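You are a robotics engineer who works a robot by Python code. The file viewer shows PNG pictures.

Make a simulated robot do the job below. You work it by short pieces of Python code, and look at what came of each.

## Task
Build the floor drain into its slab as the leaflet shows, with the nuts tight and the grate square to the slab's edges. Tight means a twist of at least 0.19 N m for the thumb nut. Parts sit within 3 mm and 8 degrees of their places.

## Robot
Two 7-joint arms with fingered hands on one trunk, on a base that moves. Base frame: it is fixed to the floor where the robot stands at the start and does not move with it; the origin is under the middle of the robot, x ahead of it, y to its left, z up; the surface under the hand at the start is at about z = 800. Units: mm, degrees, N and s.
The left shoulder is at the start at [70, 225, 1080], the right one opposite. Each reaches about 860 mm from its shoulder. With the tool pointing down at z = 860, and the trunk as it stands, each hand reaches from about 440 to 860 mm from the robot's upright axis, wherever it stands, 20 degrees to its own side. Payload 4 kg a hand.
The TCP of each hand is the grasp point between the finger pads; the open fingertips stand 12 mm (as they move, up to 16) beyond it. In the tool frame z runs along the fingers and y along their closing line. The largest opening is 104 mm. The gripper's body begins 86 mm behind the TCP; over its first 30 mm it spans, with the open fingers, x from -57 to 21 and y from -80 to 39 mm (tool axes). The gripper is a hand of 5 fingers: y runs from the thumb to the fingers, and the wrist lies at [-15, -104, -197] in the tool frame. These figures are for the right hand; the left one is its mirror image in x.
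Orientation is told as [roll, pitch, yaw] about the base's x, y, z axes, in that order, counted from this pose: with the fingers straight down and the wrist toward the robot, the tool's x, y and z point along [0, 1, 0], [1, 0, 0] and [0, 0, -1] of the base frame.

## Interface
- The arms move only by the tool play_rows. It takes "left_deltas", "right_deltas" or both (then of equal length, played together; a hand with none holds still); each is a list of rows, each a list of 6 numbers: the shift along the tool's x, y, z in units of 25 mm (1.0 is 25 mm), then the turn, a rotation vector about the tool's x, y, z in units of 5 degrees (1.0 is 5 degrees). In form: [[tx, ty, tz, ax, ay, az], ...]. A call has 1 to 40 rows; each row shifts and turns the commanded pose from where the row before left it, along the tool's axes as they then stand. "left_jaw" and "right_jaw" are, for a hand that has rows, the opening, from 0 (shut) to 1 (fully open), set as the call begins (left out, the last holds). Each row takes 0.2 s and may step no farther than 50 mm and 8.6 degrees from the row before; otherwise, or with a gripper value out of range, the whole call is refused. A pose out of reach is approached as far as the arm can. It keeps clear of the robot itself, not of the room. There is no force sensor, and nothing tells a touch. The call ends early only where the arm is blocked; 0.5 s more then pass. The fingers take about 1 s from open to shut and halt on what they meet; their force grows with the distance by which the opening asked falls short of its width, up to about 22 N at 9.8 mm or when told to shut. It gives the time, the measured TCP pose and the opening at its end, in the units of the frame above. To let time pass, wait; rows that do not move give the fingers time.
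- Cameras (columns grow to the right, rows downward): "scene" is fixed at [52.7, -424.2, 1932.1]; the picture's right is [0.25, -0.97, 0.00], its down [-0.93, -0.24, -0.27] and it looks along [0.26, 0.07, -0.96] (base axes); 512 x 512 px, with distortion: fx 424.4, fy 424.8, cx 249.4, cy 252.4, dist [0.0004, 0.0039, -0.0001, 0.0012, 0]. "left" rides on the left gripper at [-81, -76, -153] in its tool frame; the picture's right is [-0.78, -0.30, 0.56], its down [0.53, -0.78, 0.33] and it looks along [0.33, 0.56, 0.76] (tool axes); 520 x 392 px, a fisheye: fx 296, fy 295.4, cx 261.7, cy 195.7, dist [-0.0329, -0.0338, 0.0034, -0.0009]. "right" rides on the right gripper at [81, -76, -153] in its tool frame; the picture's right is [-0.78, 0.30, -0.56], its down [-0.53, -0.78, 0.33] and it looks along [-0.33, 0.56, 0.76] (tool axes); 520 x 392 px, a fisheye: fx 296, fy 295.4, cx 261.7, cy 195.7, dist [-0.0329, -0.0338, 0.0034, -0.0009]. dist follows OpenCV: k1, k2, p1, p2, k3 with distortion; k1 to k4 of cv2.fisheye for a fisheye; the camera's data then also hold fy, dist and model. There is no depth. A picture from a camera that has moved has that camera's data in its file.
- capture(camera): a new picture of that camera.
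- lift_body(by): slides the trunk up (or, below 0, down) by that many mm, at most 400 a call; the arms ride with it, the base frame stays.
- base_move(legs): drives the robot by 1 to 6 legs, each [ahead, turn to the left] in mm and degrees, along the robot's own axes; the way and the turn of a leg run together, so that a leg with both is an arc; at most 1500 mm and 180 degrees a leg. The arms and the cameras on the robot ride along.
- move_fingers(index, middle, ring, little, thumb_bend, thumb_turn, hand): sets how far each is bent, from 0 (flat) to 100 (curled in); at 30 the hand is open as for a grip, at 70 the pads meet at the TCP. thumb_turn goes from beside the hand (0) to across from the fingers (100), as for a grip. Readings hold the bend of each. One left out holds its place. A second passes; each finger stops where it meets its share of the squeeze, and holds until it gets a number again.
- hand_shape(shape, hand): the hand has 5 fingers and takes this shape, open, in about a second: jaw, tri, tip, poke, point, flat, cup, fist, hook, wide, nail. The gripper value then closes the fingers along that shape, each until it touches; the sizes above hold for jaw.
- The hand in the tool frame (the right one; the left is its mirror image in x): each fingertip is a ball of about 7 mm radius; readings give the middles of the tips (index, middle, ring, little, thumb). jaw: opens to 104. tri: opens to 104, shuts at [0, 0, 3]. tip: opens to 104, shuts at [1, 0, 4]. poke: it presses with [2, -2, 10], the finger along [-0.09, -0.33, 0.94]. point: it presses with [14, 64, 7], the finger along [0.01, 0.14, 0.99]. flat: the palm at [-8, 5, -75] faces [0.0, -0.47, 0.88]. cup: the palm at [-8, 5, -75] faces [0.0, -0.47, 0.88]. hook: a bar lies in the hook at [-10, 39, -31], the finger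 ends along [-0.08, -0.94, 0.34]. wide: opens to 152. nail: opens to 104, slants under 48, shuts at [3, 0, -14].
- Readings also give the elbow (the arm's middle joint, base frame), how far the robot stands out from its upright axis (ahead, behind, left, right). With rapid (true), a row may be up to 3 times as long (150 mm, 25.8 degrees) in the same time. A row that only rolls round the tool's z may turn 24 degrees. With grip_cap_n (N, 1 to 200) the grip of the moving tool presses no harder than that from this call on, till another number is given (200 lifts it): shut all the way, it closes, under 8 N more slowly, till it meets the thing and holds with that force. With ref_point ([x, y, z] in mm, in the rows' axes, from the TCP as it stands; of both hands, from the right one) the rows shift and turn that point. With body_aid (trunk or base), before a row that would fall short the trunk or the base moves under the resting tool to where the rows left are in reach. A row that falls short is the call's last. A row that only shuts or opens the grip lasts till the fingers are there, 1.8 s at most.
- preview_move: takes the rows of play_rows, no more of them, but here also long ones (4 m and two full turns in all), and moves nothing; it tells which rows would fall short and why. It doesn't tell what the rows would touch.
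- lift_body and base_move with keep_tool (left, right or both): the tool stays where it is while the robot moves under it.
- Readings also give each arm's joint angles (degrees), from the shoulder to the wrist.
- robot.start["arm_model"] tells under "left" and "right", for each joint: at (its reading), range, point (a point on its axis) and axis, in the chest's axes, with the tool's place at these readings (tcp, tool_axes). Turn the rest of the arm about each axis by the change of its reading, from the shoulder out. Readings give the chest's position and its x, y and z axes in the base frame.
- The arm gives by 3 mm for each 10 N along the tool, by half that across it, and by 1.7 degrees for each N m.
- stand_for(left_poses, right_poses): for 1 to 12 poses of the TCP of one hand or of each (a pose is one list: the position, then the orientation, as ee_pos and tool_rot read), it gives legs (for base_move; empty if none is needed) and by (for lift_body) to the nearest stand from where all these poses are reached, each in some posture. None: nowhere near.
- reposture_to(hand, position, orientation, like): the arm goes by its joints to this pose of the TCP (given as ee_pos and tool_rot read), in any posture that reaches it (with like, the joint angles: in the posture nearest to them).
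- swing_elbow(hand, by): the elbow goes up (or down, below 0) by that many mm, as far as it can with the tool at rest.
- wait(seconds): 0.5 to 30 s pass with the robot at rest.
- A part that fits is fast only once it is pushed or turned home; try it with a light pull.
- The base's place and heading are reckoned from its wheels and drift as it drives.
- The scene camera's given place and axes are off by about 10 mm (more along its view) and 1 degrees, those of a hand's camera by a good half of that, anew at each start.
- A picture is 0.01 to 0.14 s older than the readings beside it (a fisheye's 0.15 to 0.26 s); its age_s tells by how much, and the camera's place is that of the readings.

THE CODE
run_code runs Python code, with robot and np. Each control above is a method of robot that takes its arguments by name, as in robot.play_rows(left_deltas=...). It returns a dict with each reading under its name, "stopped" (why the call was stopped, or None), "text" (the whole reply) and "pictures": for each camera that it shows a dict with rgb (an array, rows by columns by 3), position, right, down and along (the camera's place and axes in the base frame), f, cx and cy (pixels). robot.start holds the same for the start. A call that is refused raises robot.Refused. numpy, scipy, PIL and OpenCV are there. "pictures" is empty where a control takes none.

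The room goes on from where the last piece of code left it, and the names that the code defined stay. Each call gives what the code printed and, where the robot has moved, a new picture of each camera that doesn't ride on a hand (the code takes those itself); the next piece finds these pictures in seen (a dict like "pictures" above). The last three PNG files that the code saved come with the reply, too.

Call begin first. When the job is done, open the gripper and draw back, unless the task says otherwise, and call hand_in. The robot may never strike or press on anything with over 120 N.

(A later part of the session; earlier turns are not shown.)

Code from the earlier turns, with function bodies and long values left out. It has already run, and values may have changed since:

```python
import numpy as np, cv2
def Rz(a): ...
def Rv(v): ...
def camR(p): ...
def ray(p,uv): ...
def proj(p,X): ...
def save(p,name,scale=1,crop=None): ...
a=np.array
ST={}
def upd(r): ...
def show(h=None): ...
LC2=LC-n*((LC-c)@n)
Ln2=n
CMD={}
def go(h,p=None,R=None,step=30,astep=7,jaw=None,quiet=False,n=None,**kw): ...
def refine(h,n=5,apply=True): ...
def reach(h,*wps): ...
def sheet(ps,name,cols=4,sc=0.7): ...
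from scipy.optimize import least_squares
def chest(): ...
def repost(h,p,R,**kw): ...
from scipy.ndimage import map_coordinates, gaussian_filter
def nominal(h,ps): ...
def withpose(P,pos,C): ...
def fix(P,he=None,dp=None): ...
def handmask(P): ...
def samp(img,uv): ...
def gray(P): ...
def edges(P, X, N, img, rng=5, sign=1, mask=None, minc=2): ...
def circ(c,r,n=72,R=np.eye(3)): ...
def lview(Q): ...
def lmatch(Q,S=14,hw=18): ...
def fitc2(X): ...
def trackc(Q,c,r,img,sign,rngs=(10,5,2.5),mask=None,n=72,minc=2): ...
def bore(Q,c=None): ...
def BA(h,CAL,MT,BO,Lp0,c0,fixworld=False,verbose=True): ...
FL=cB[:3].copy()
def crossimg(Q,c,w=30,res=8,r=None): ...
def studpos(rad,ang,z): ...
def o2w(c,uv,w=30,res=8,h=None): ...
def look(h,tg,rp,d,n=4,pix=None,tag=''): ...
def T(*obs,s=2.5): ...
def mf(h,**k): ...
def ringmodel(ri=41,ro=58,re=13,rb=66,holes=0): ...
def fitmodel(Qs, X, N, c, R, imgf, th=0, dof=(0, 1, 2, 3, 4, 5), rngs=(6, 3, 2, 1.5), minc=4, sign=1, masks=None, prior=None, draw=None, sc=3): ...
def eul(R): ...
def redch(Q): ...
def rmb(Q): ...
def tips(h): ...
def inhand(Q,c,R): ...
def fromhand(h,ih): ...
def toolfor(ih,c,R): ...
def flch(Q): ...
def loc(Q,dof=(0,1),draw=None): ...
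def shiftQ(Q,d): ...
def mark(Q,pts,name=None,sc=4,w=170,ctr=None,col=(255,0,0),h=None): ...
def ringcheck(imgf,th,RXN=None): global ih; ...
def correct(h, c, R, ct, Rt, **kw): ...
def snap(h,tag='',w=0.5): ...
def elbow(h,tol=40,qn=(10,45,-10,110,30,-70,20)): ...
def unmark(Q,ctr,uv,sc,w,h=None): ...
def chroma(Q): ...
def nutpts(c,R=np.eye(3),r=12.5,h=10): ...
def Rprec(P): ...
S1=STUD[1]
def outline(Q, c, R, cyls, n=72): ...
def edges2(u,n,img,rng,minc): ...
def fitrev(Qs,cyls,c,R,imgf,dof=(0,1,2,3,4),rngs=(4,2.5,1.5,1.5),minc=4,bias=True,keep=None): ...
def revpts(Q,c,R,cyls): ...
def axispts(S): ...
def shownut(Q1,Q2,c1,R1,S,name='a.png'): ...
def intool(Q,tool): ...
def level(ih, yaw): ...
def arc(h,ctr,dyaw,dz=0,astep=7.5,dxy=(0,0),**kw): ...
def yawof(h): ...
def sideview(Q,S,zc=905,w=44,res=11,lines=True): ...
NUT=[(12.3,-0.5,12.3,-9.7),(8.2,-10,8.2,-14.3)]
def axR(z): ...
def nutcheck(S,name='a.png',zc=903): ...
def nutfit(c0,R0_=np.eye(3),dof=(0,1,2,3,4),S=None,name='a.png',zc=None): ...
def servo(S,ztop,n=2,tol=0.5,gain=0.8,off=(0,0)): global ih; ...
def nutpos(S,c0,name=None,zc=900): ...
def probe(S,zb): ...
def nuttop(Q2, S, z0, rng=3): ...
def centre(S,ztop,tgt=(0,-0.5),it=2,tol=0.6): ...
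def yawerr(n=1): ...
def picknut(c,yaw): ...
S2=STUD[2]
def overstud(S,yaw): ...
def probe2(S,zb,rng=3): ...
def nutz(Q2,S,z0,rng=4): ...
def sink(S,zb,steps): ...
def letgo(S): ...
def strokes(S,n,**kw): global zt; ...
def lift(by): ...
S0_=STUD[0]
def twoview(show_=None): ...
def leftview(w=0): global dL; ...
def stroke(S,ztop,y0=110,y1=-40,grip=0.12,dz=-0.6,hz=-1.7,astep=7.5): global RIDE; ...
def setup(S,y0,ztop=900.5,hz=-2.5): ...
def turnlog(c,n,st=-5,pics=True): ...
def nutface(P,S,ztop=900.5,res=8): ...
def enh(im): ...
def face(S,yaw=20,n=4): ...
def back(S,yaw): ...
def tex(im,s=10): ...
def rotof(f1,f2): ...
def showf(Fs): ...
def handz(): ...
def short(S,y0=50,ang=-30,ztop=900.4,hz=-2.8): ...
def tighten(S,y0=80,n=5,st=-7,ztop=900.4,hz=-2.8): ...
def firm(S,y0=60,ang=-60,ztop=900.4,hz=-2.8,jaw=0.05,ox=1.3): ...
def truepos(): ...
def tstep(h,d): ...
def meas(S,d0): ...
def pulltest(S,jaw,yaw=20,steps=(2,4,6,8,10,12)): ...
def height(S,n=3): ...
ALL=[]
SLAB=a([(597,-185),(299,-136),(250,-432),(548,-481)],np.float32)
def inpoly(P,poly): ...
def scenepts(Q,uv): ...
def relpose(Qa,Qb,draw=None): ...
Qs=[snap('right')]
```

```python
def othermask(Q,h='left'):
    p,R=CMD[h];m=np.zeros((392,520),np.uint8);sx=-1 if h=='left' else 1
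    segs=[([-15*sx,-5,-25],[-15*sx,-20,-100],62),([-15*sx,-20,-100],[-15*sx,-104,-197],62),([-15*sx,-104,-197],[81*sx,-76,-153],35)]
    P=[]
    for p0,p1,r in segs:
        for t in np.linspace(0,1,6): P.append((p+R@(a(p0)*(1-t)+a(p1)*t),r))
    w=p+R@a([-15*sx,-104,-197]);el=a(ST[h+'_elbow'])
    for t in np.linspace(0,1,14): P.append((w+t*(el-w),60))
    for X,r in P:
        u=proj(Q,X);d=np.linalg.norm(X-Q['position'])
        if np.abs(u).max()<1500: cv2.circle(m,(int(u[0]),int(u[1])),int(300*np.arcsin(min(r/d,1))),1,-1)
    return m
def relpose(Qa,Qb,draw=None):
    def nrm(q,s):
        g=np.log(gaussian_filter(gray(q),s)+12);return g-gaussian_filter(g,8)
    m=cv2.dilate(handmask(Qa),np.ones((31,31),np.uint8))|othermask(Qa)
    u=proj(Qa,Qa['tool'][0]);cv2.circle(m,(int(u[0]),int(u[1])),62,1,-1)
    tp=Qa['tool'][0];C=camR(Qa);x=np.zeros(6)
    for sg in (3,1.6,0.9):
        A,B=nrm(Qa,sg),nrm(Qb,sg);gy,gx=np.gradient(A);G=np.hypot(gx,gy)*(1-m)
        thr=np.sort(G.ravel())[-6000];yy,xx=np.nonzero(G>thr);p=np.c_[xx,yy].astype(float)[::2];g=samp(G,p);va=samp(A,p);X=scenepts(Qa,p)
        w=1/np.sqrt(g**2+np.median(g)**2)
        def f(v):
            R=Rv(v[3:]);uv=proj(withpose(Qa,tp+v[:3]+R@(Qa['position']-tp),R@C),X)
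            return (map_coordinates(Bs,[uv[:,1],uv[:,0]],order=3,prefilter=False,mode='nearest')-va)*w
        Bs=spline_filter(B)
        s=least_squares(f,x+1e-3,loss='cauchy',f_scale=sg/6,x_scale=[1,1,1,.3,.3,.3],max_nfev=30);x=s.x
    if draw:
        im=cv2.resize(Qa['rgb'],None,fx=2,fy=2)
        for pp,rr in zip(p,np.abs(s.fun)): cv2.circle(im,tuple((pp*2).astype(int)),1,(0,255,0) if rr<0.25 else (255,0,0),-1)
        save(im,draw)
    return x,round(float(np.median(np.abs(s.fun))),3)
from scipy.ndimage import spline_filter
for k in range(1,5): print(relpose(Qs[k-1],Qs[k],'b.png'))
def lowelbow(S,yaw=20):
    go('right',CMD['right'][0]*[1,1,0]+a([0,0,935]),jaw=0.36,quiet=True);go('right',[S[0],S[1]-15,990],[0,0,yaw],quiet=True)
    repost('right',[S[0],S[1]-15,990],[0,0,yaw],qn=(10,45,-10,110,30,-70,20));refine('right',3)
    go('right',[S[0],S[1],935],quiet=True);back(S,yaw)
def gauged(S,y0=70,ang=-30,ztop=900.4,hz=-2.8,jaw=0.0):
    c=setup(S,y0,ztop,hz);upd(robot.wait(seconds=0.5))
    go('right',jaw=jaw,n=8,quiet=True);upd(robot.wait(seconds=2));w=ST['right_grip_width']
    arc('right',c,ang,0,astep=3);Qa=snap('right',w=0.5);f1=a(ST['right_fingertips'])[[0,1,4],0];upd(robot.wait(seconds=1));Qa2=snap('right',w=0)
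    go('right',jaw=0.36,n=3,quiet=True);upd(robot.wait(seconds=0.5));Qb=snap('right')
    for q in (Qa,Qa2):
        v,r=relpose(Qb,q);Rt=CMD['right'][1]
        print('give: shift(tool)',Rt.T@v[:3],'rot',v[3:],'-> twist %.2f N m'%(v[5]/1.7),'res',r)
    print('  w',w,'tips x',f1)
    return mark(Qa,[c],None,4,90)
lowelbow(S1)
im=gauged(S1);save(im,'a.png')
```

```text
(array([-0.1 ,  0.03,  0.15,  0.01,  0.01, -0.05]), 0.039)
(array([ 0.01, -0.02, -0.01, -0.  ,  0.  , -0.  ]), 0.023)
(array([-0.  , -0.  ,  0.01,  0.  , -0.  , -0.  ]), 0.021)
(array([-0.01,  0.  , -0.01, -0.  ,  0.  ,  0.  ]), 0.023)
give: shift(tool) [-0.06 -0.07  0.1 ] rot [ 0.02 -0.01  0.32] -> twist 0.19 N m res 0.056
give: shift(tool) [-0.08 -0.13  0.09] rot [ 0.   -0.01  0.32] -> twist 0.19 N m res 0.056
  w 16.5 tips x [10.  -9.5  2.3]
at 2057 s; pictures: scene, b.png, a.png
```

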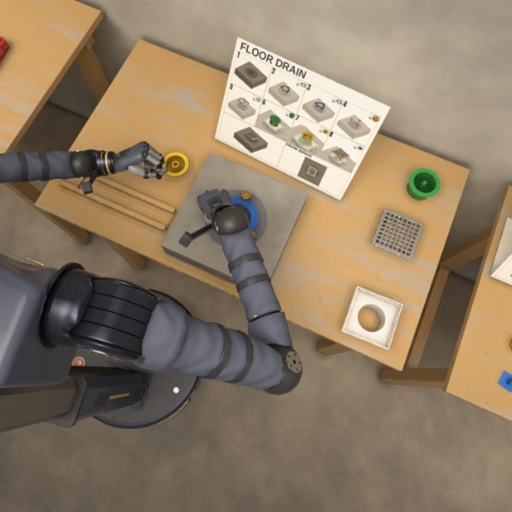

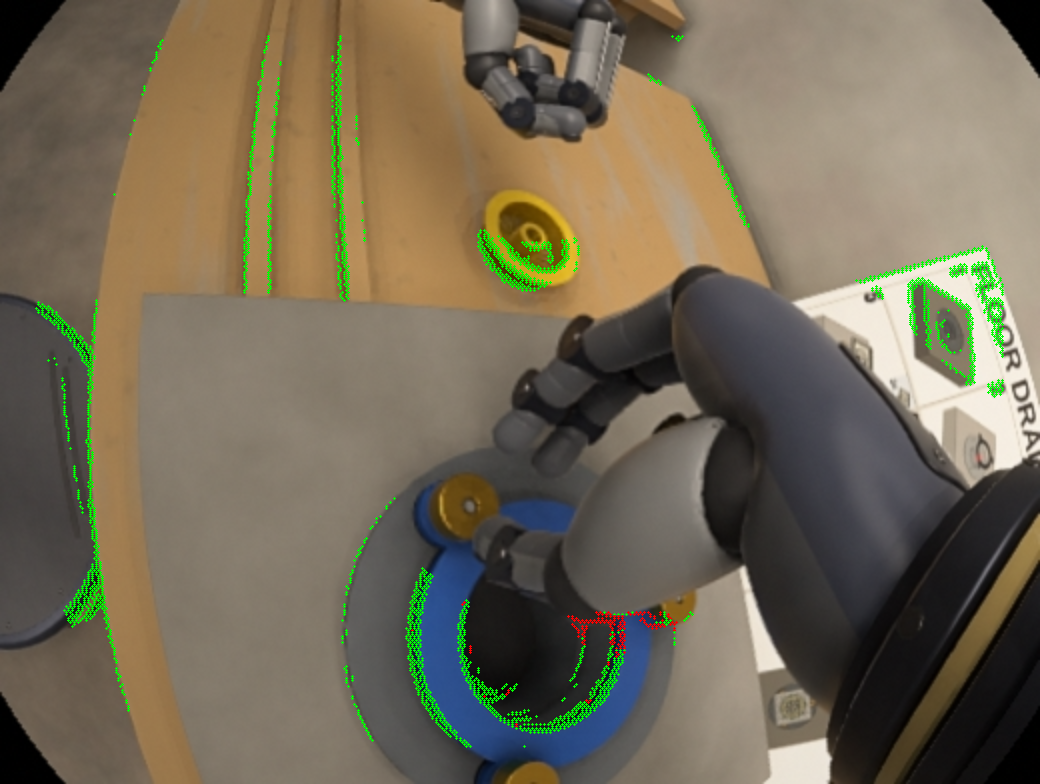

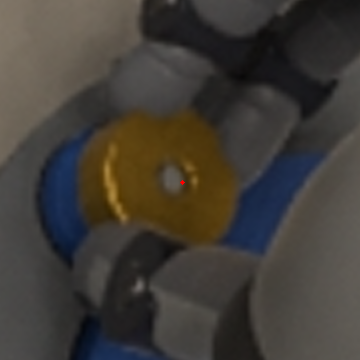

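```python
ims=[gauged(S1,70,-30) for k in range(3)]
sheet(ims,'a.png',3,1)
```

```text
give: shift(tool) [ 4.75  0.44 -0.13] rot [0.3  0.19 0.41] -> twist 0.24 N m res 0.095
give: shift(tool) [ 4.17  0.64 -0.23] rot [0.28 0.15 0.41] -> twist 0.24 N m res 0.095
  w 15.4 tips x [ 8.7 -7.2 -1.4]
give: shift(tool) [ 1.01 -0.49  0.35] rot [-0.    0.05  0.27] -> twist 0.16 N m res 0.084
give: shift(tool) [ 1.03 -0.51  0.36] rot [-0.02  0.07  0.28] -> twist 0.16 N m res 0.081
  w 17.1 tips x [  8.8 -11.2   1.8]
give: shift(tool) [-0.01  0.95  0.1 ] rot [ 0.07 -0.08  0.27] -> twist 0.16 N m res 0.067
give: shift(tool) [0.03 0.75 0.14] rot [ 0.05 -0.08  0.3 ] -> twist 0.18 N m res 0.077
  w 16.2 tips x [ 10.1 -10.2   2.4]
at 2114 s; pictures: scene, a.png
```

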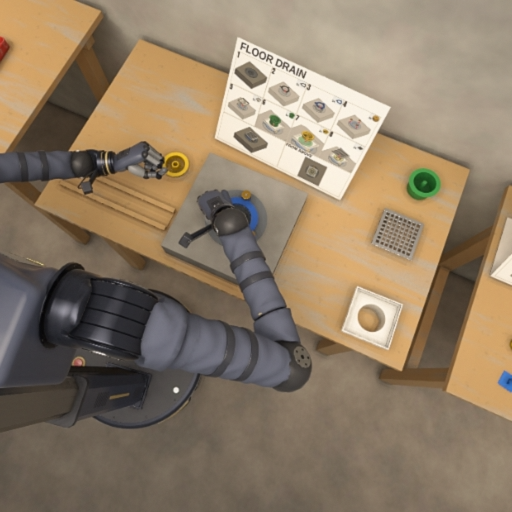

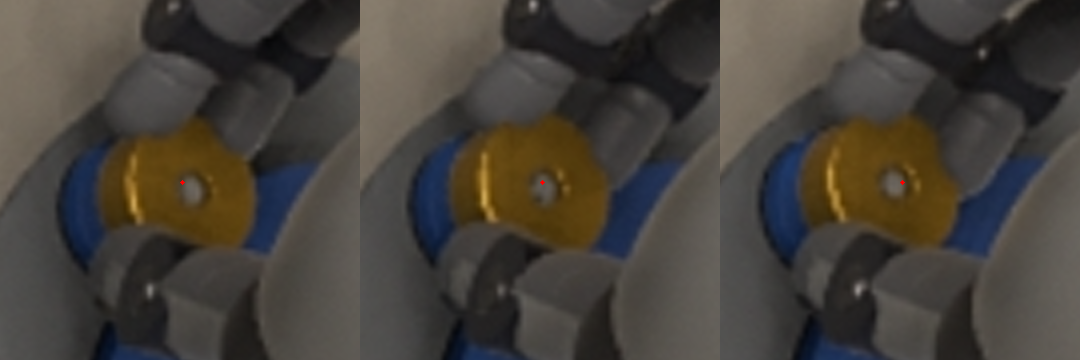

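```python
ims=[gauged(S1,85,ang) for ang in (-45,-60)]
sheet(ims,'a.png',2,1);show('right')
```

```text
give: shift(tool) [ 2.37 -0.71  0.01] rot [0.16 0.04 0.66] -> twist 0.39 N m res 0.094
give: shift(tool) [ 2.03 -0.69 -0.04] rot [0.14 0.03 0.66] -> twist 0.39 N m res 0.094
  w 16.9 tips x [10.  -9.2 -0.7]
give: shift(tool) [ 2.4   4.92 -1.38] rot [ 0.48 -0.38  0.32] -> twist 0.19 N m res 0.075
give: shift(tool) [ 2.32  4.82 -2.29] rot [ 0.48 -0.63  0.17] -> twist 0.10 N m res 0.074
  w 16.4 tips x [ 8.1 -9.  12.8]
right [402.0, -241.1, 896.6] [-0.1, 0.1, 25.2] w 39.0 J [-6.5, 52.5, -23.6, 122.0, 32.2, -52.4, 17.4] elb [66.7, -481.4, 1124.4] t 2158.2
at 2158 s; pictures: scene, a.png
```

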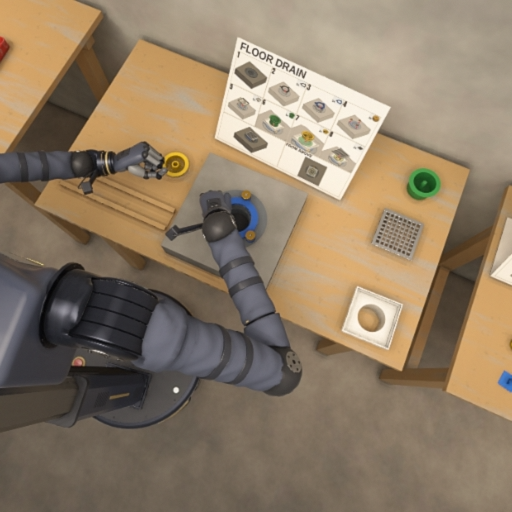

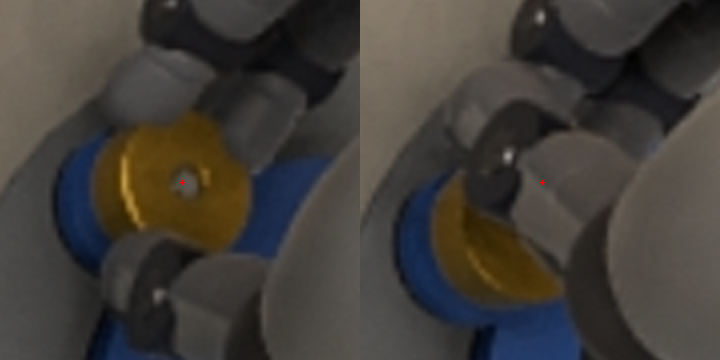

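```python
def gauged(S,y0=70,ang=-30,ztop=900.4,hz=-2.8,jaw=0.0):
    global TW
    c=setup(S,y0,ztop,hz);upd(robot.wait(seconds=0.5))
    go('right',jaw=jaw,n=8,quiet=True);upd(robot.wait(seconds=2));w=ST['right_grip_width']
    arc('right',c,ang,0,astep=3);Qa=snap('right',w=0.5);f1=a(ST['right_fingertips'])[[0,1,4],0]
    go('right',jaw=0.36,n=3,quiet=True);upd(robot.wait(seconds=0.5));Qb=snap('right')
    v,r=relpose(Qb,Qa);Rt=CMD['right'][1]
    print('give: shift(tool)',Rt.T@v[:3],'rot',v[3:],'-> twist %.2f N m'%(v[5]/1.7),'res',r,'w',w,'tips x',f1)
    TW=(v[5]/1.7,f1[2])
    return mark(Qa,[c],None,4,90)
def finish(S,n=4,need=0.3,y0=85,ang=-45):
    ims=[]
    for k in range(n):
        ims.append(gauged(S,y0,ang))
        if TW[0]>=need and TW[1]<4: break
    return ims
ims=finish(S1)
sheet(ims,'a.png',len(ims),1)
z,im=height(S1,1);print(z);save(im,'b.png')
```

```text
give: shift(tool) [ 7.28  3.75 -0.51] rot [0.66 0.15 0.26] -> twist 0.15 N m res 0.107 w 16.2 tips x [ 8.6 -7.6 11.3]
give: shift(tool) [1.83 0.18 0.31] rot [0.09 0.12 0.55] -> twist 0.32 N m res 0.092 w 14.1 tips x [ 8.4 -9.8  2.5]
[901.36]
at 2202 s; pictures: scene, a.png, b.png
```

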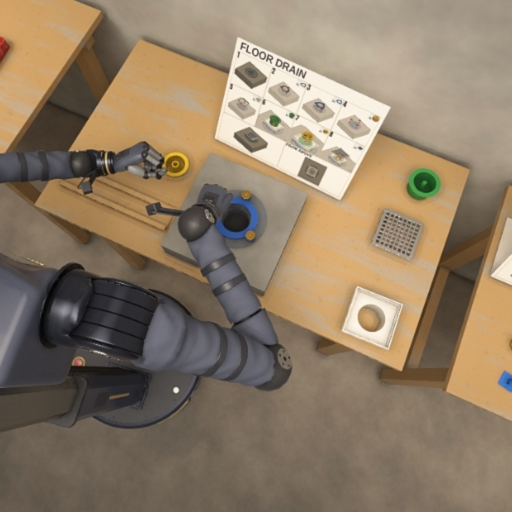

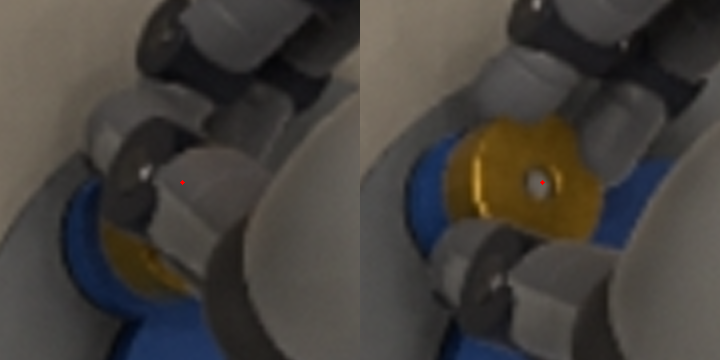

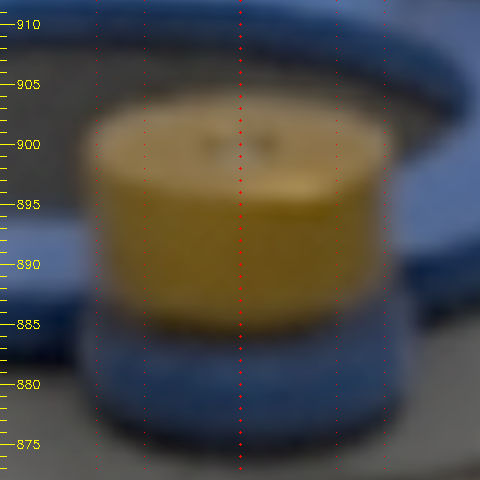

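```python
lowelbow(S2)
ims=[gauged(S2,85,-40)]
ims+=finish(S2,3,ang=-42)
sheet(ims,'a.png',len(ims),1);show('right')
```

```text
give: shift(tool) [ 3.76  1.01 -0.09] rot [0.11 0.06 0.85] -> twist 0.50 N m res 0.091 w 14.8 tips x [ 7.7 -8.  -0.9]
give: shift(tool) [ 0.56 -0.5   0.09] rot [0.04 0.12 0.44] -> twist 0.26 N m res 0.059 w 16.9 tips x [ 8.1 -9.6  2.7]
give: shift(tool) [-3.15  0.6   0.08] rot [-0.02 -0.25  0.28] -> twist 0.16 N m res 0.074 w 17.6 tips x [ 9.6 -9.5 -2.9]
give: shift(tool) [4.21 3.34 0.01] rot [0.03 0.06 0.6 ] -> twist 0.35 N m res 0.076 w 14.4 tips x [ 9.8 -9.5 12. ]
right [379.2, -353.6, 898.9] [0.2, 0.0, 43.1] w 40.0 J [-23.0, 52.2, 6.5, 110.8, 72.7, -54.4, -38.8] elb [10.8, -486.8, 1135.6] t 2289.5
at 2290 s; pictures: scene, a.png
```

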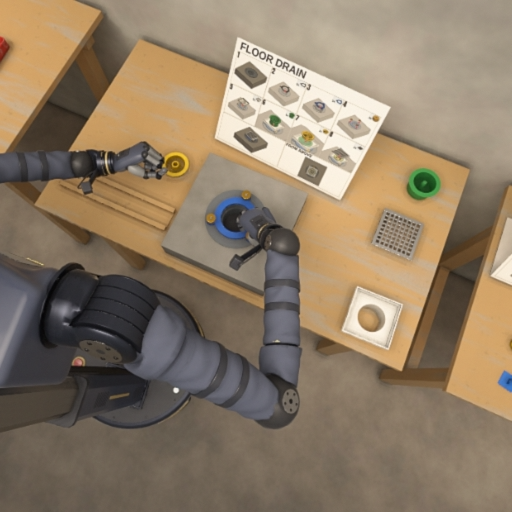

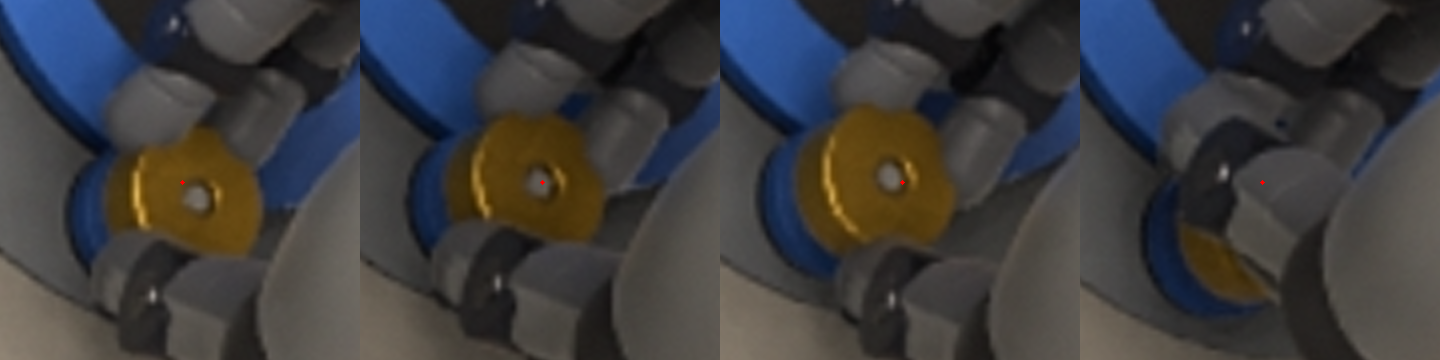

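```python
ims=finish(S2,3,need=0.26,ang=-39)
lowelbow(S0_)
ims+=finish(S0_,3,need=0.3,ang=-40)
sheet(ims,'a.png',min(len(ims),4),1);show('right')
```

```text
give: shift(tool) [ 4.29  0.54 -0.09] rot [0.26 0.27 0.79] -> twist 0.46 N m res 0.109 w 17.6 tips x [  8.8 -10.   -4.3]
give: shift(tool) [5.28 2.77 0.21] rot [0.47 0.17 0.91] -> twist 0.53 N m res 0.092 w 13.9 tips x [  7.6 -10.5  13. ]
give: shift(tool) [ 6.04  4.14 -0.54] rot [0.4  0.03 0.34] -> twist 0.20 N m res 0.103 w 13.7 tips x [ 7.7 -8.4 10.9]
give: shift(tool) [ 4.56  0.15 -0.24] rot [0.21 0.17 0.86] -> twist 0.51 N m res 0.09 w 15.1 tips x [ 9.7 -7.7 -2.6]
right [489.7, -314.7, 897.0] [-0.2, 0.3, 45.4] w 37.7 J [9.0, 48.2, -17.0, 95.5, 68.9, -58.7, -35.8] elb [123.1, -464.9, 1108.1] t 2379.4
at 2379 s; pictures: scene, a.png
```

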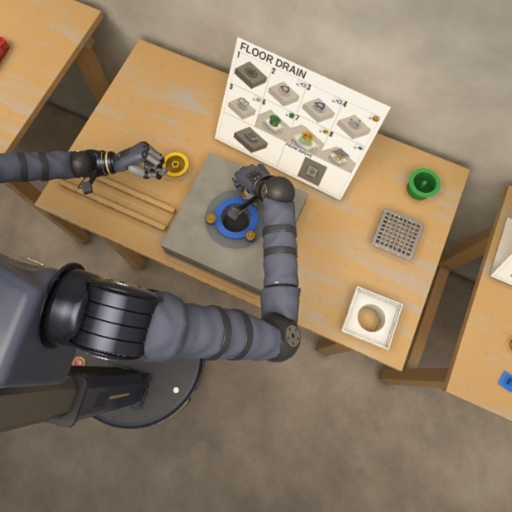

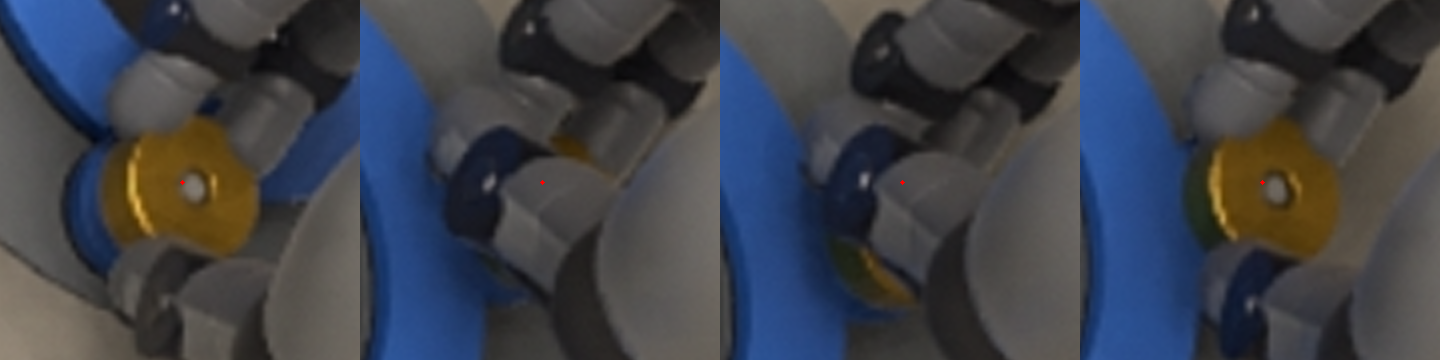

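```python
lowelbow(S1)
ims=finish(S1,4,need=0.3,ang=-38)
sheet(ims,'a.png',min(len(ims),4),1)
go('right',CMD['right'][0]*[1,1,0]+a([0,0,935]),jaw=0.36,quiet=True);go('right',[400,-330,1000],[0,0,20],quiet=True)
Q=leftview(0.6)
sheet([sideview(Q,S,892,44,10) for S in (S0_,S1,S2)],'b.png',3,1)
print([nuttop(Q,S,900.5)[0].round(2) for S in (S0_,S1,S2)])
```

```text
give: shift(tool) [-0.86  0.04  0.81] rot [ 0.06 -0.1   0.47] -> twist 0.28 N m res 0.093 w 18.1 tips x [  7.2 -10.1   5.7]
give: shift(tool) [ 0.68  0.59 -0.07] rot [0.12 0.04 0.47] -> twist 0.27 N m res 0.079 w 14.5 tips x [ 9.  -8.6  6.9]
give: shift(tool) [-1.59  0.01  0.79] rot [-0.01 -0.18  0.45] -> twist 0.27 N m res 0.085 w 15.6 tips x [ 7.7 -9.2 -0.7]
give: shift(tool) [-8.02 -0.36  0.97] rot [-0.31 -0.58 -0.23] -> twist -0.13 N m res 0.123 w 13.8 tips x [ 5.3 -9.7  1.4]
[np.float64(899.52), np.float64(901.1), np.float64(900.41)]
at 2470 s; pictures: scene, a.png, b.png
```

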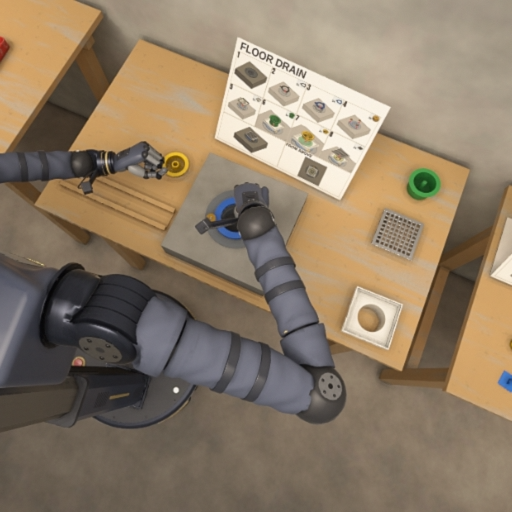

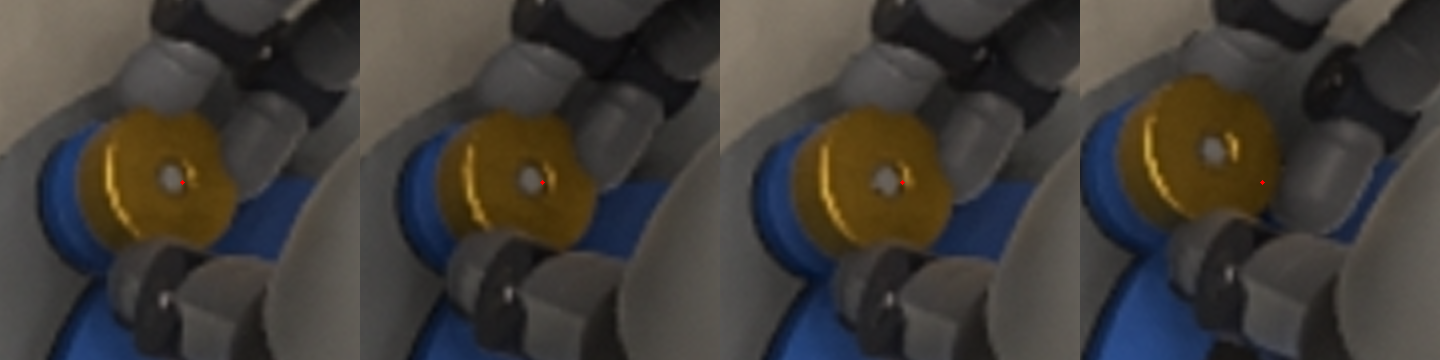

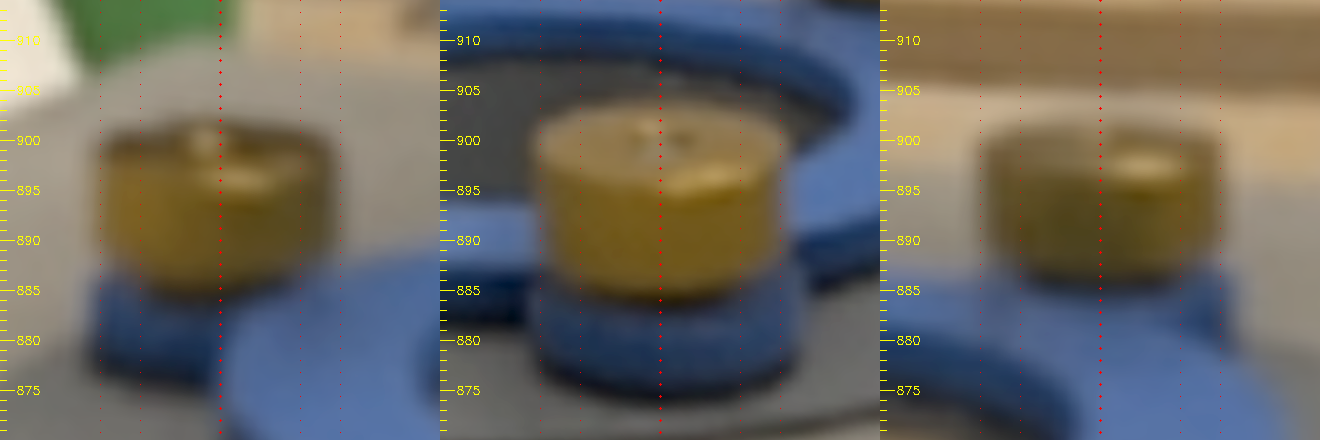

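```python
lowelbow(S1)
ims=finish(S1,4,need=0.26,ang=-40)
sheet(ims,'a.png',min(len(ims),4),1)
```

```text
give: shift(tool) [-5.16 -0.68  0.57] rot [-0.11 -0.1   0.05] -> twist 0.03 N m res 0.117 w 13.7 tips x [ 5.9 -8.6 -0.9]
give: shift(tool) [ 1.56 -0.35 -0.  ] rot [0.04 0.09 0.4 ] -> twist 0.24 N m res 0.1 w 18.2 tips x [ 8.5 -9.8  3.9]
give: shift(tool) [-0.13 -0.    0.78] rot [ 0.02 -0.    0.34] -> twist 0.20 N m res 0.087 w 17.7 tips x [10.  -9.6  4. ]
give: shift(tool) [ 0.3  -0.76 -1.25] rot [-0.   -0.06  0.3 ] -> twist 0.18 N m res 0.094 w 17.1 tips x [  8.4 -10.9   2.8]
at 2558 s; pictures: scene, a.png
```

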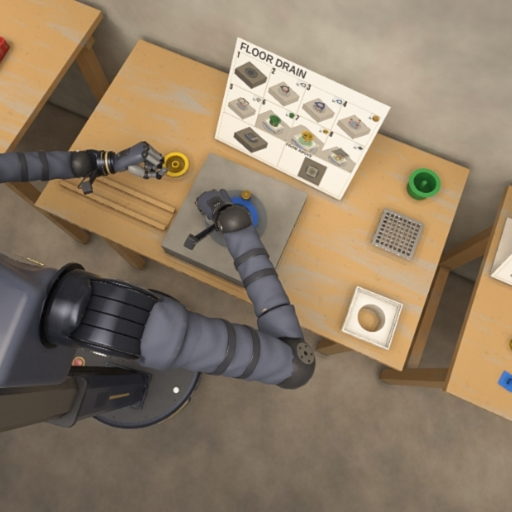

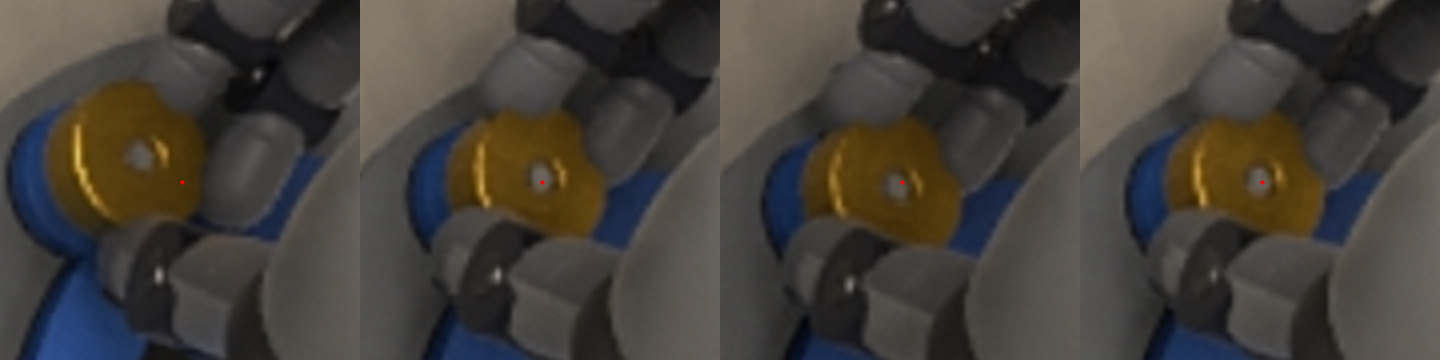

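```python
def gauged(S,y0=70,ang=-30,ztop=900.4,hz=-2.8,jaw=0.0,ox=-0.8):
    global TW
    c=setup(S,y0,ztop,hz);c,rel=centre(S,ztop,(ox,0.8),2,0.45)
    go('right',jaw=jaw,n=8,quiet=True);upd(robot.wait(seconds=2));w=ST['right_grip_width']
    arc('right',c,ang,0,astep=3);Qa=snap('right',w=0.5);f1=a(ST['right_fingertips'])[[0,1,4],0]
    go('right',jaw=0.36,n=3,quiet=True);upd(robot.wait(seconds=0.5));Qb=snap('right')
    v,r=relpose(Qb,Qa);Rt=CMD['right'][1]
    cn,_,i=fitrev([Qb],NUT,c,np.eye(3),chroma,dof=(0,1),rngs=(5,2.5,1.5))
    d=cn-(Qb['tool'][0]+v[:3]);F=v[:2]/0.15;side=(d[0]*F[1]-d[1]*F[0])/1000
    print('start',rel[:2],'shift',Rt.T@v[:3],'rot',v[3:],'nut in tool',(Rt.T@d)[:2],'raw %.2f side %.2f -> twist %.2f N m'%(v[5]/1.7,side,v[5]/1.7-side),'w',w,'tips x',f1)
    TW=(v[5]/1.7-side,f1[2])
    return mark(Qa,[c],None,4,90)
ims=finish(S1,4,need=0.3,ang=-40)
sheet(ims,'a.png',min(len(ims),4),1)
```

```text
start [-0.46  1.04] shift [7.08 2.05 0.49] rot [0.52 0.27 0.36] nut in tool [-6.87  0.64] raw 0.21 side 0.12 -> twist 0.09 N m w 17.9 tips x [ 7.6 -8.9  6.8]
start [-0.2   0.96] shift [ 0.49 -1.14  0.12] rot [-0.02  0.1   0.28] nut in tool [0.85 0.93] raw 0.17 side 0.01 -> twist 0.16 N m w 17.7 tips x [ 9.4 -9.8  3.8]
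start [-0.96  1.09] shift [6.92 1.28 0.37] rot [0.53 0.36 0.27] nut in tool [-6.54 -0.15] raw 0.16 side 0.05 -> twist 0.11 N m w 17.9 tips x [ 8.5 -8.2  7.6]
start [-0.98  1.18] shift [5.61 1.49 0.08] rot [0.43 0.19 0.23] nut in tool [-6.17 -0.91] raw 0.13 side 0.03 -> twist 0.11 N m w 19.7 tips x [ 7.5 -8.4  8. ]
at 2643 s; pictures: scene, a.png
```

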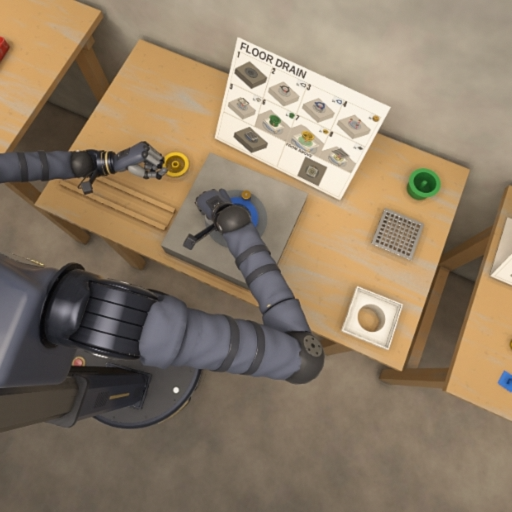

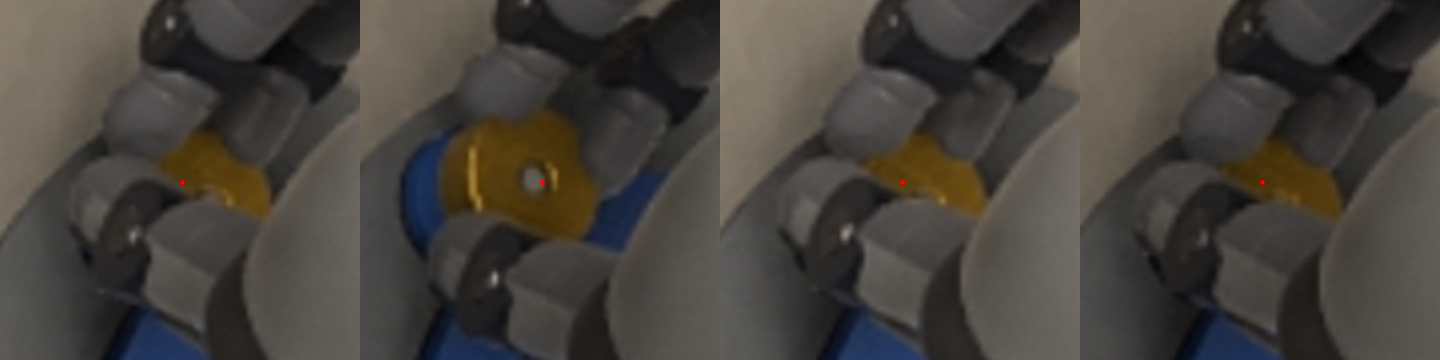

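```python
def gauged2(S,y0=85,ztop=900.4,hz=-2.8,ox=-0.3,pre=-20,st=-4,n=7):
    global TW
    c=setup(S,y0,ztop,hz);c,rel=centre(S,ztop,(ox,0.8),2,0.45)
    go('right',jaw=0.0,n=8,quiet=True);upd(robot.wait(seconds=2));w=ST['right_grip_width']
    arc('right',c,pre,0,astep=3);L=[]
    for k in range(n):
        Qa=snap('right',w=0.5);f1=a(ST['right_fingertips'])[[0,1,4],0]
        cn,_,i=fitrev([Qa],NUT,c,np.eye(3),chroma,dof=(0,1),rngs=(6,3,1.5));rl=inhand(Qa,cn,np.eye(3))[0]
        L.append(np.r_[pre+k*st,rl[:2],f1,yawerr()[2]])
        if abs(rl[0])>2.6 or f1[2]>5.5 or k==n-1: break
        arc('right',c,st,0,astep=2)
    go('right',jaw=0.36,n=3,quiet=True);upd(robot.wait(seconds=0.5));Qb=snap('right')
    v,r=relpose(Qb,Qa);Rt=CMD['right'][1]
    cn,_,i=fitrev([Qb],NUT,c,np.eye(3),chroma,dof=(0,1),rngs=(5,2.5,1.5))
    d=cn-(Qb['tool'][0]+v[:3]);F=v[:2]/0.15;side=(d[0]*F[1]-d[1]*F[0])/1000
    print(a(L))
    print('start',rel[:2],'shift',Rt.T@v[:3],'rot',v[3:],'nut in tool',(Rt.T@d)[:2],'raw %.2f side %.2f -> twist %.2f N m'%(v[5]/1.7,side,v[5]/1.7-side),'w',w,'tips x',f1,'z',ST['right_ee_pos'][2])
    TW=(v[5]/1.7-side,f1[2])
    return mark(Qa,[c],None,4,90)
lowelbow(S1)
ims=[]
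for k in range(3):
    ims.append(gauged2(S1,ztop=900.0))
    if TW[0]>0.3: break
sheet(ims,'a.png',min(len(ims),4),1)
```

```text
[[-20.    -0.79   0.51   8.8   -8.7   -3.8    0.74]
 [-24.     0.17   0.49   7.7   -8.7   -2.2    0.57]
 [-28.    -0.94  -2.45   7.5   -9.1   11.6    0.41]]
start [-0.27  1.15] shift [ 3.45  6.09 -0.59] rot [0.59 0.09 0.13] nut in tool [-3.01 -5.61] raw 0.07 side -0.01 -> twist 0.08 N m w 18.3 tips x [ 7.5 -9.1 11.6] z 898.0
[[-20.     0.25   1.02   8.    -8.5   -2.4    0.38]
 [-24.     0.84   0.74   8.    -8.5   -1.8    0.86]
 [-28.     3.89   1.27  10.1  -10.5    1.     0.43]]
start [-0.09  0.91] shift [-2.15 -0.47  1.09] rot [-0.09 -0.15  0.4 ] nut in tool [4.21 1.05] raw 0.24 side -0.00 -> twist 0.24 N m w 16.5 tips x [ 10.1 -10.5   1. ] z 897.9
[[-20.    -0.81   0.67   9.5   -8.5   -3.1    0.46]
 [-24.     0.12   0.85   9.8   -8.5   -3.1    0.82]
 [-28.    -1.69  -5.29   7.6   -8.5   13.9    0.17]]
start [0.15 1.23] shift [2.23 5.32 0.11] rot [0.4  0.02 0.08] nut in tool [-2.02 -5.09] raw 0.05 side -0.00 -> twist 0.05 N m w 15.7 tips x [ 7.6 -8.5 13.9] z 898.4
at 2717 s; pictures: scene, a.png
```

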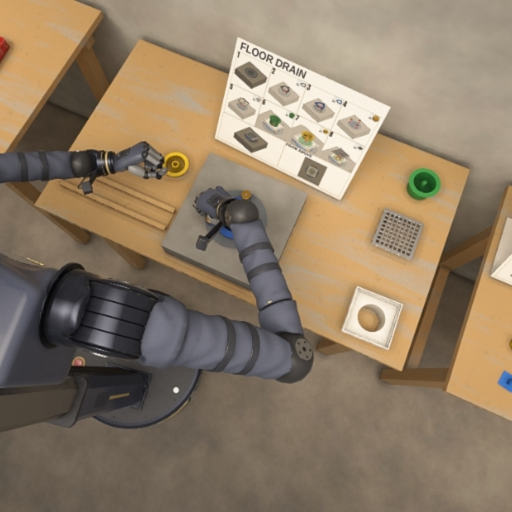

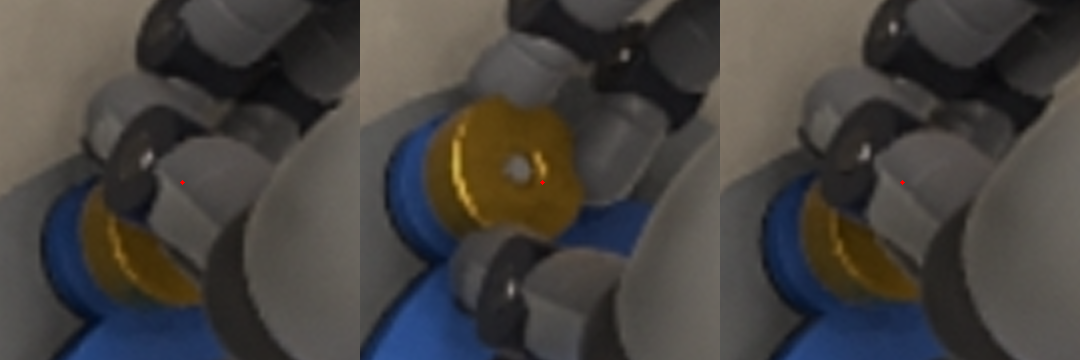

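```python
ims=[]
for k in range(3):
    ims.append(gauged2(S1,ztop=900.0,ox=0,pre=-20,n=1))
    if TW[0]>0.3 and k>0: break
sheet(ims,'a.png',min(len(ims),4),1)
```

```text
[[-20.    -0.4   -0.31   9.    -8.6   -2.4    0.89]]
start [-0.71  0.58] shift [1.85 0.3  0.07] rot [0.04 0.15 0.67] nut in tool [-0.59 -0.08] raw 0.39 side 0.00 -> twist 0.39 N m w 14.7 tips x [ 9.  -8.6 -2.4] z 897.9
[[-20.    -0.27   0.73   9.6   -8.1   -4.     0.39]]
start [0.78 1.47] shift [0.13 1.45 0.75] rot [ 0.11 -0.09  0.23] nut in tool [-0.22  0.78] raw 0.13 side 0.00 -> twist 0.13 N m w 14.9 tips x [ 9.6 -8.1 -4. ] z 898.8
[[-20.    -0.81   0.67   8.5   -8.5   -3.3    0.6 ]]
start [0.17 1.15] shift [0.09 0.06 0.04] rot [-0.04 -0.08  0.43] nut in tool [-1.15  0.84] raw 0.25 side 0.00 -> twist 0.25 N m w 15.3 tips x [ 8.5 -8.5 -3.3] z 895.4
at 2777 s; pictures: scene, a.png
```

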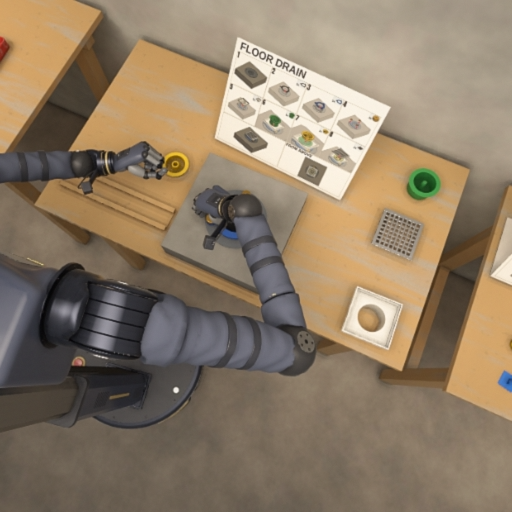

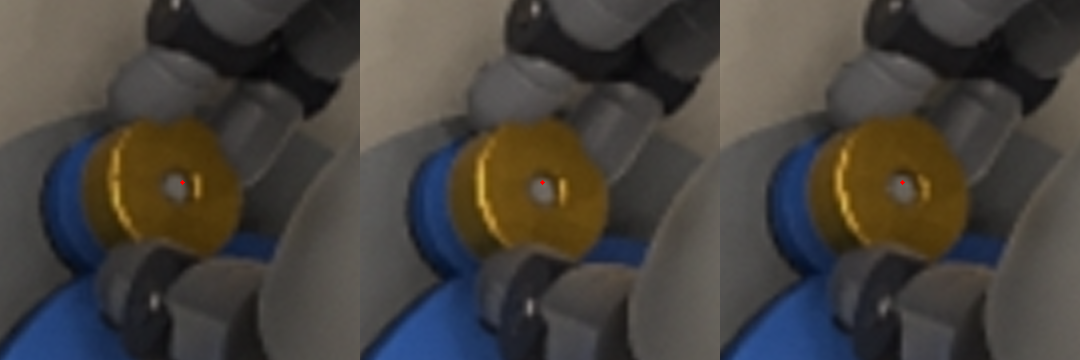

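```python
ims=[]
for S in (S0_,S2):
    lowelbow(S)
    for k in range(3):
        ims.append(gauged2(S,ztop=900.0,ox=0,pre=-20,n=1))
        if TW[0]>0.24 and TW[1]<4: break
sheet(ims,'a.png',min(len(ims),4),1)
go('right',CMD['right'][0]*[1,1,0]+a([0,0,935]),jaw=0.36,quiet=True);go('right',[380,-400,1010],[0,0,10],quiet=True)
Q=leftview(0.6)
sheet([sideview(Q,S,892,44,10) for S in (S0_,S1,S2)],'b.png',3,1)
```

```text
[[-20.    -1.72   0.62  10.1   -9.7   -4.6    0.36]]
start [0.16 0.85] shift [ 1.07 -0.77  1.2 ] rot [-0.01  0.16  0.19] nut in tool [-1.03 -0.06] raw 0.11 side -0.01 -> twist 0.12 N m w 16.5 tips x [10.1 -9.7 -4.6] z 897.3
[[-20.    -1.66   0.36   9.2  -10.9   -4.1    0.07]]
start [-0.33 -0.25] shift [ 1.62 -0.39  0.88] rot [0.05 0.11 0.09] nut in tool [-1.16  0.03] raw 0.05 side -0.00 -> twist 0.06 N m w 11.1 tips x [  9.2 -10.9  -4.1] z 897.2
[[-20.    -1.43   0.65  10.2   -9.9   -3.4    0.57]]
start [0.24 0.76] shift [ 2.09 -0.63  0.64] rot [0.05 0.15 0.2 ] nut in tool [-1.12  0.4 ] raw 0.12 side 0.00 -> twist 0.12 N m w 14.1 tips x [10.2 -9.9 -3.4] z 896.7
[[-20.    -2.47  -0.28   9.5   -7.    -4.3    0.65]]
start [0.06 0.67] shift [ 2.95  0.34 -0.47] rot [0.19 0.22 0.36] nut in tool [-2.61  0.46] raw 0.21 side 0.01 -> twist 0.20 N m w 14.6 tips x [ 9.5 -7.  -4.3] z 896.4
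[[-20.    -2.49   0.1    9.    -9.4   -3.9    0.7 ]]
start [0.28 0.91] shift [ 3.   -0.35 -0.18] rot [0.16 0.2  0.35] nut in tool [-2.42  0.6 ] raw 0.20 side 0.01 -> twist 0.20 N m w 16.5 tips x [ 9.  -9.4 -3.9] z 898.1
[[-20.    -2.61   0.84   8.5   -6.8   -4.     0.32]]
start [0.02 1.51] shift [ 2.25  0.6  -0.59] rot [0.27 0.13 0.33] nut in tool [-2.69  1.59] raw 0.19 side 0.03 -> twist 0.16 N m w 18.8 tips x [ 8.5 -6.8 -4. ] z 897.4
at 2917 s; pictures: scene, a.png, b.png
```

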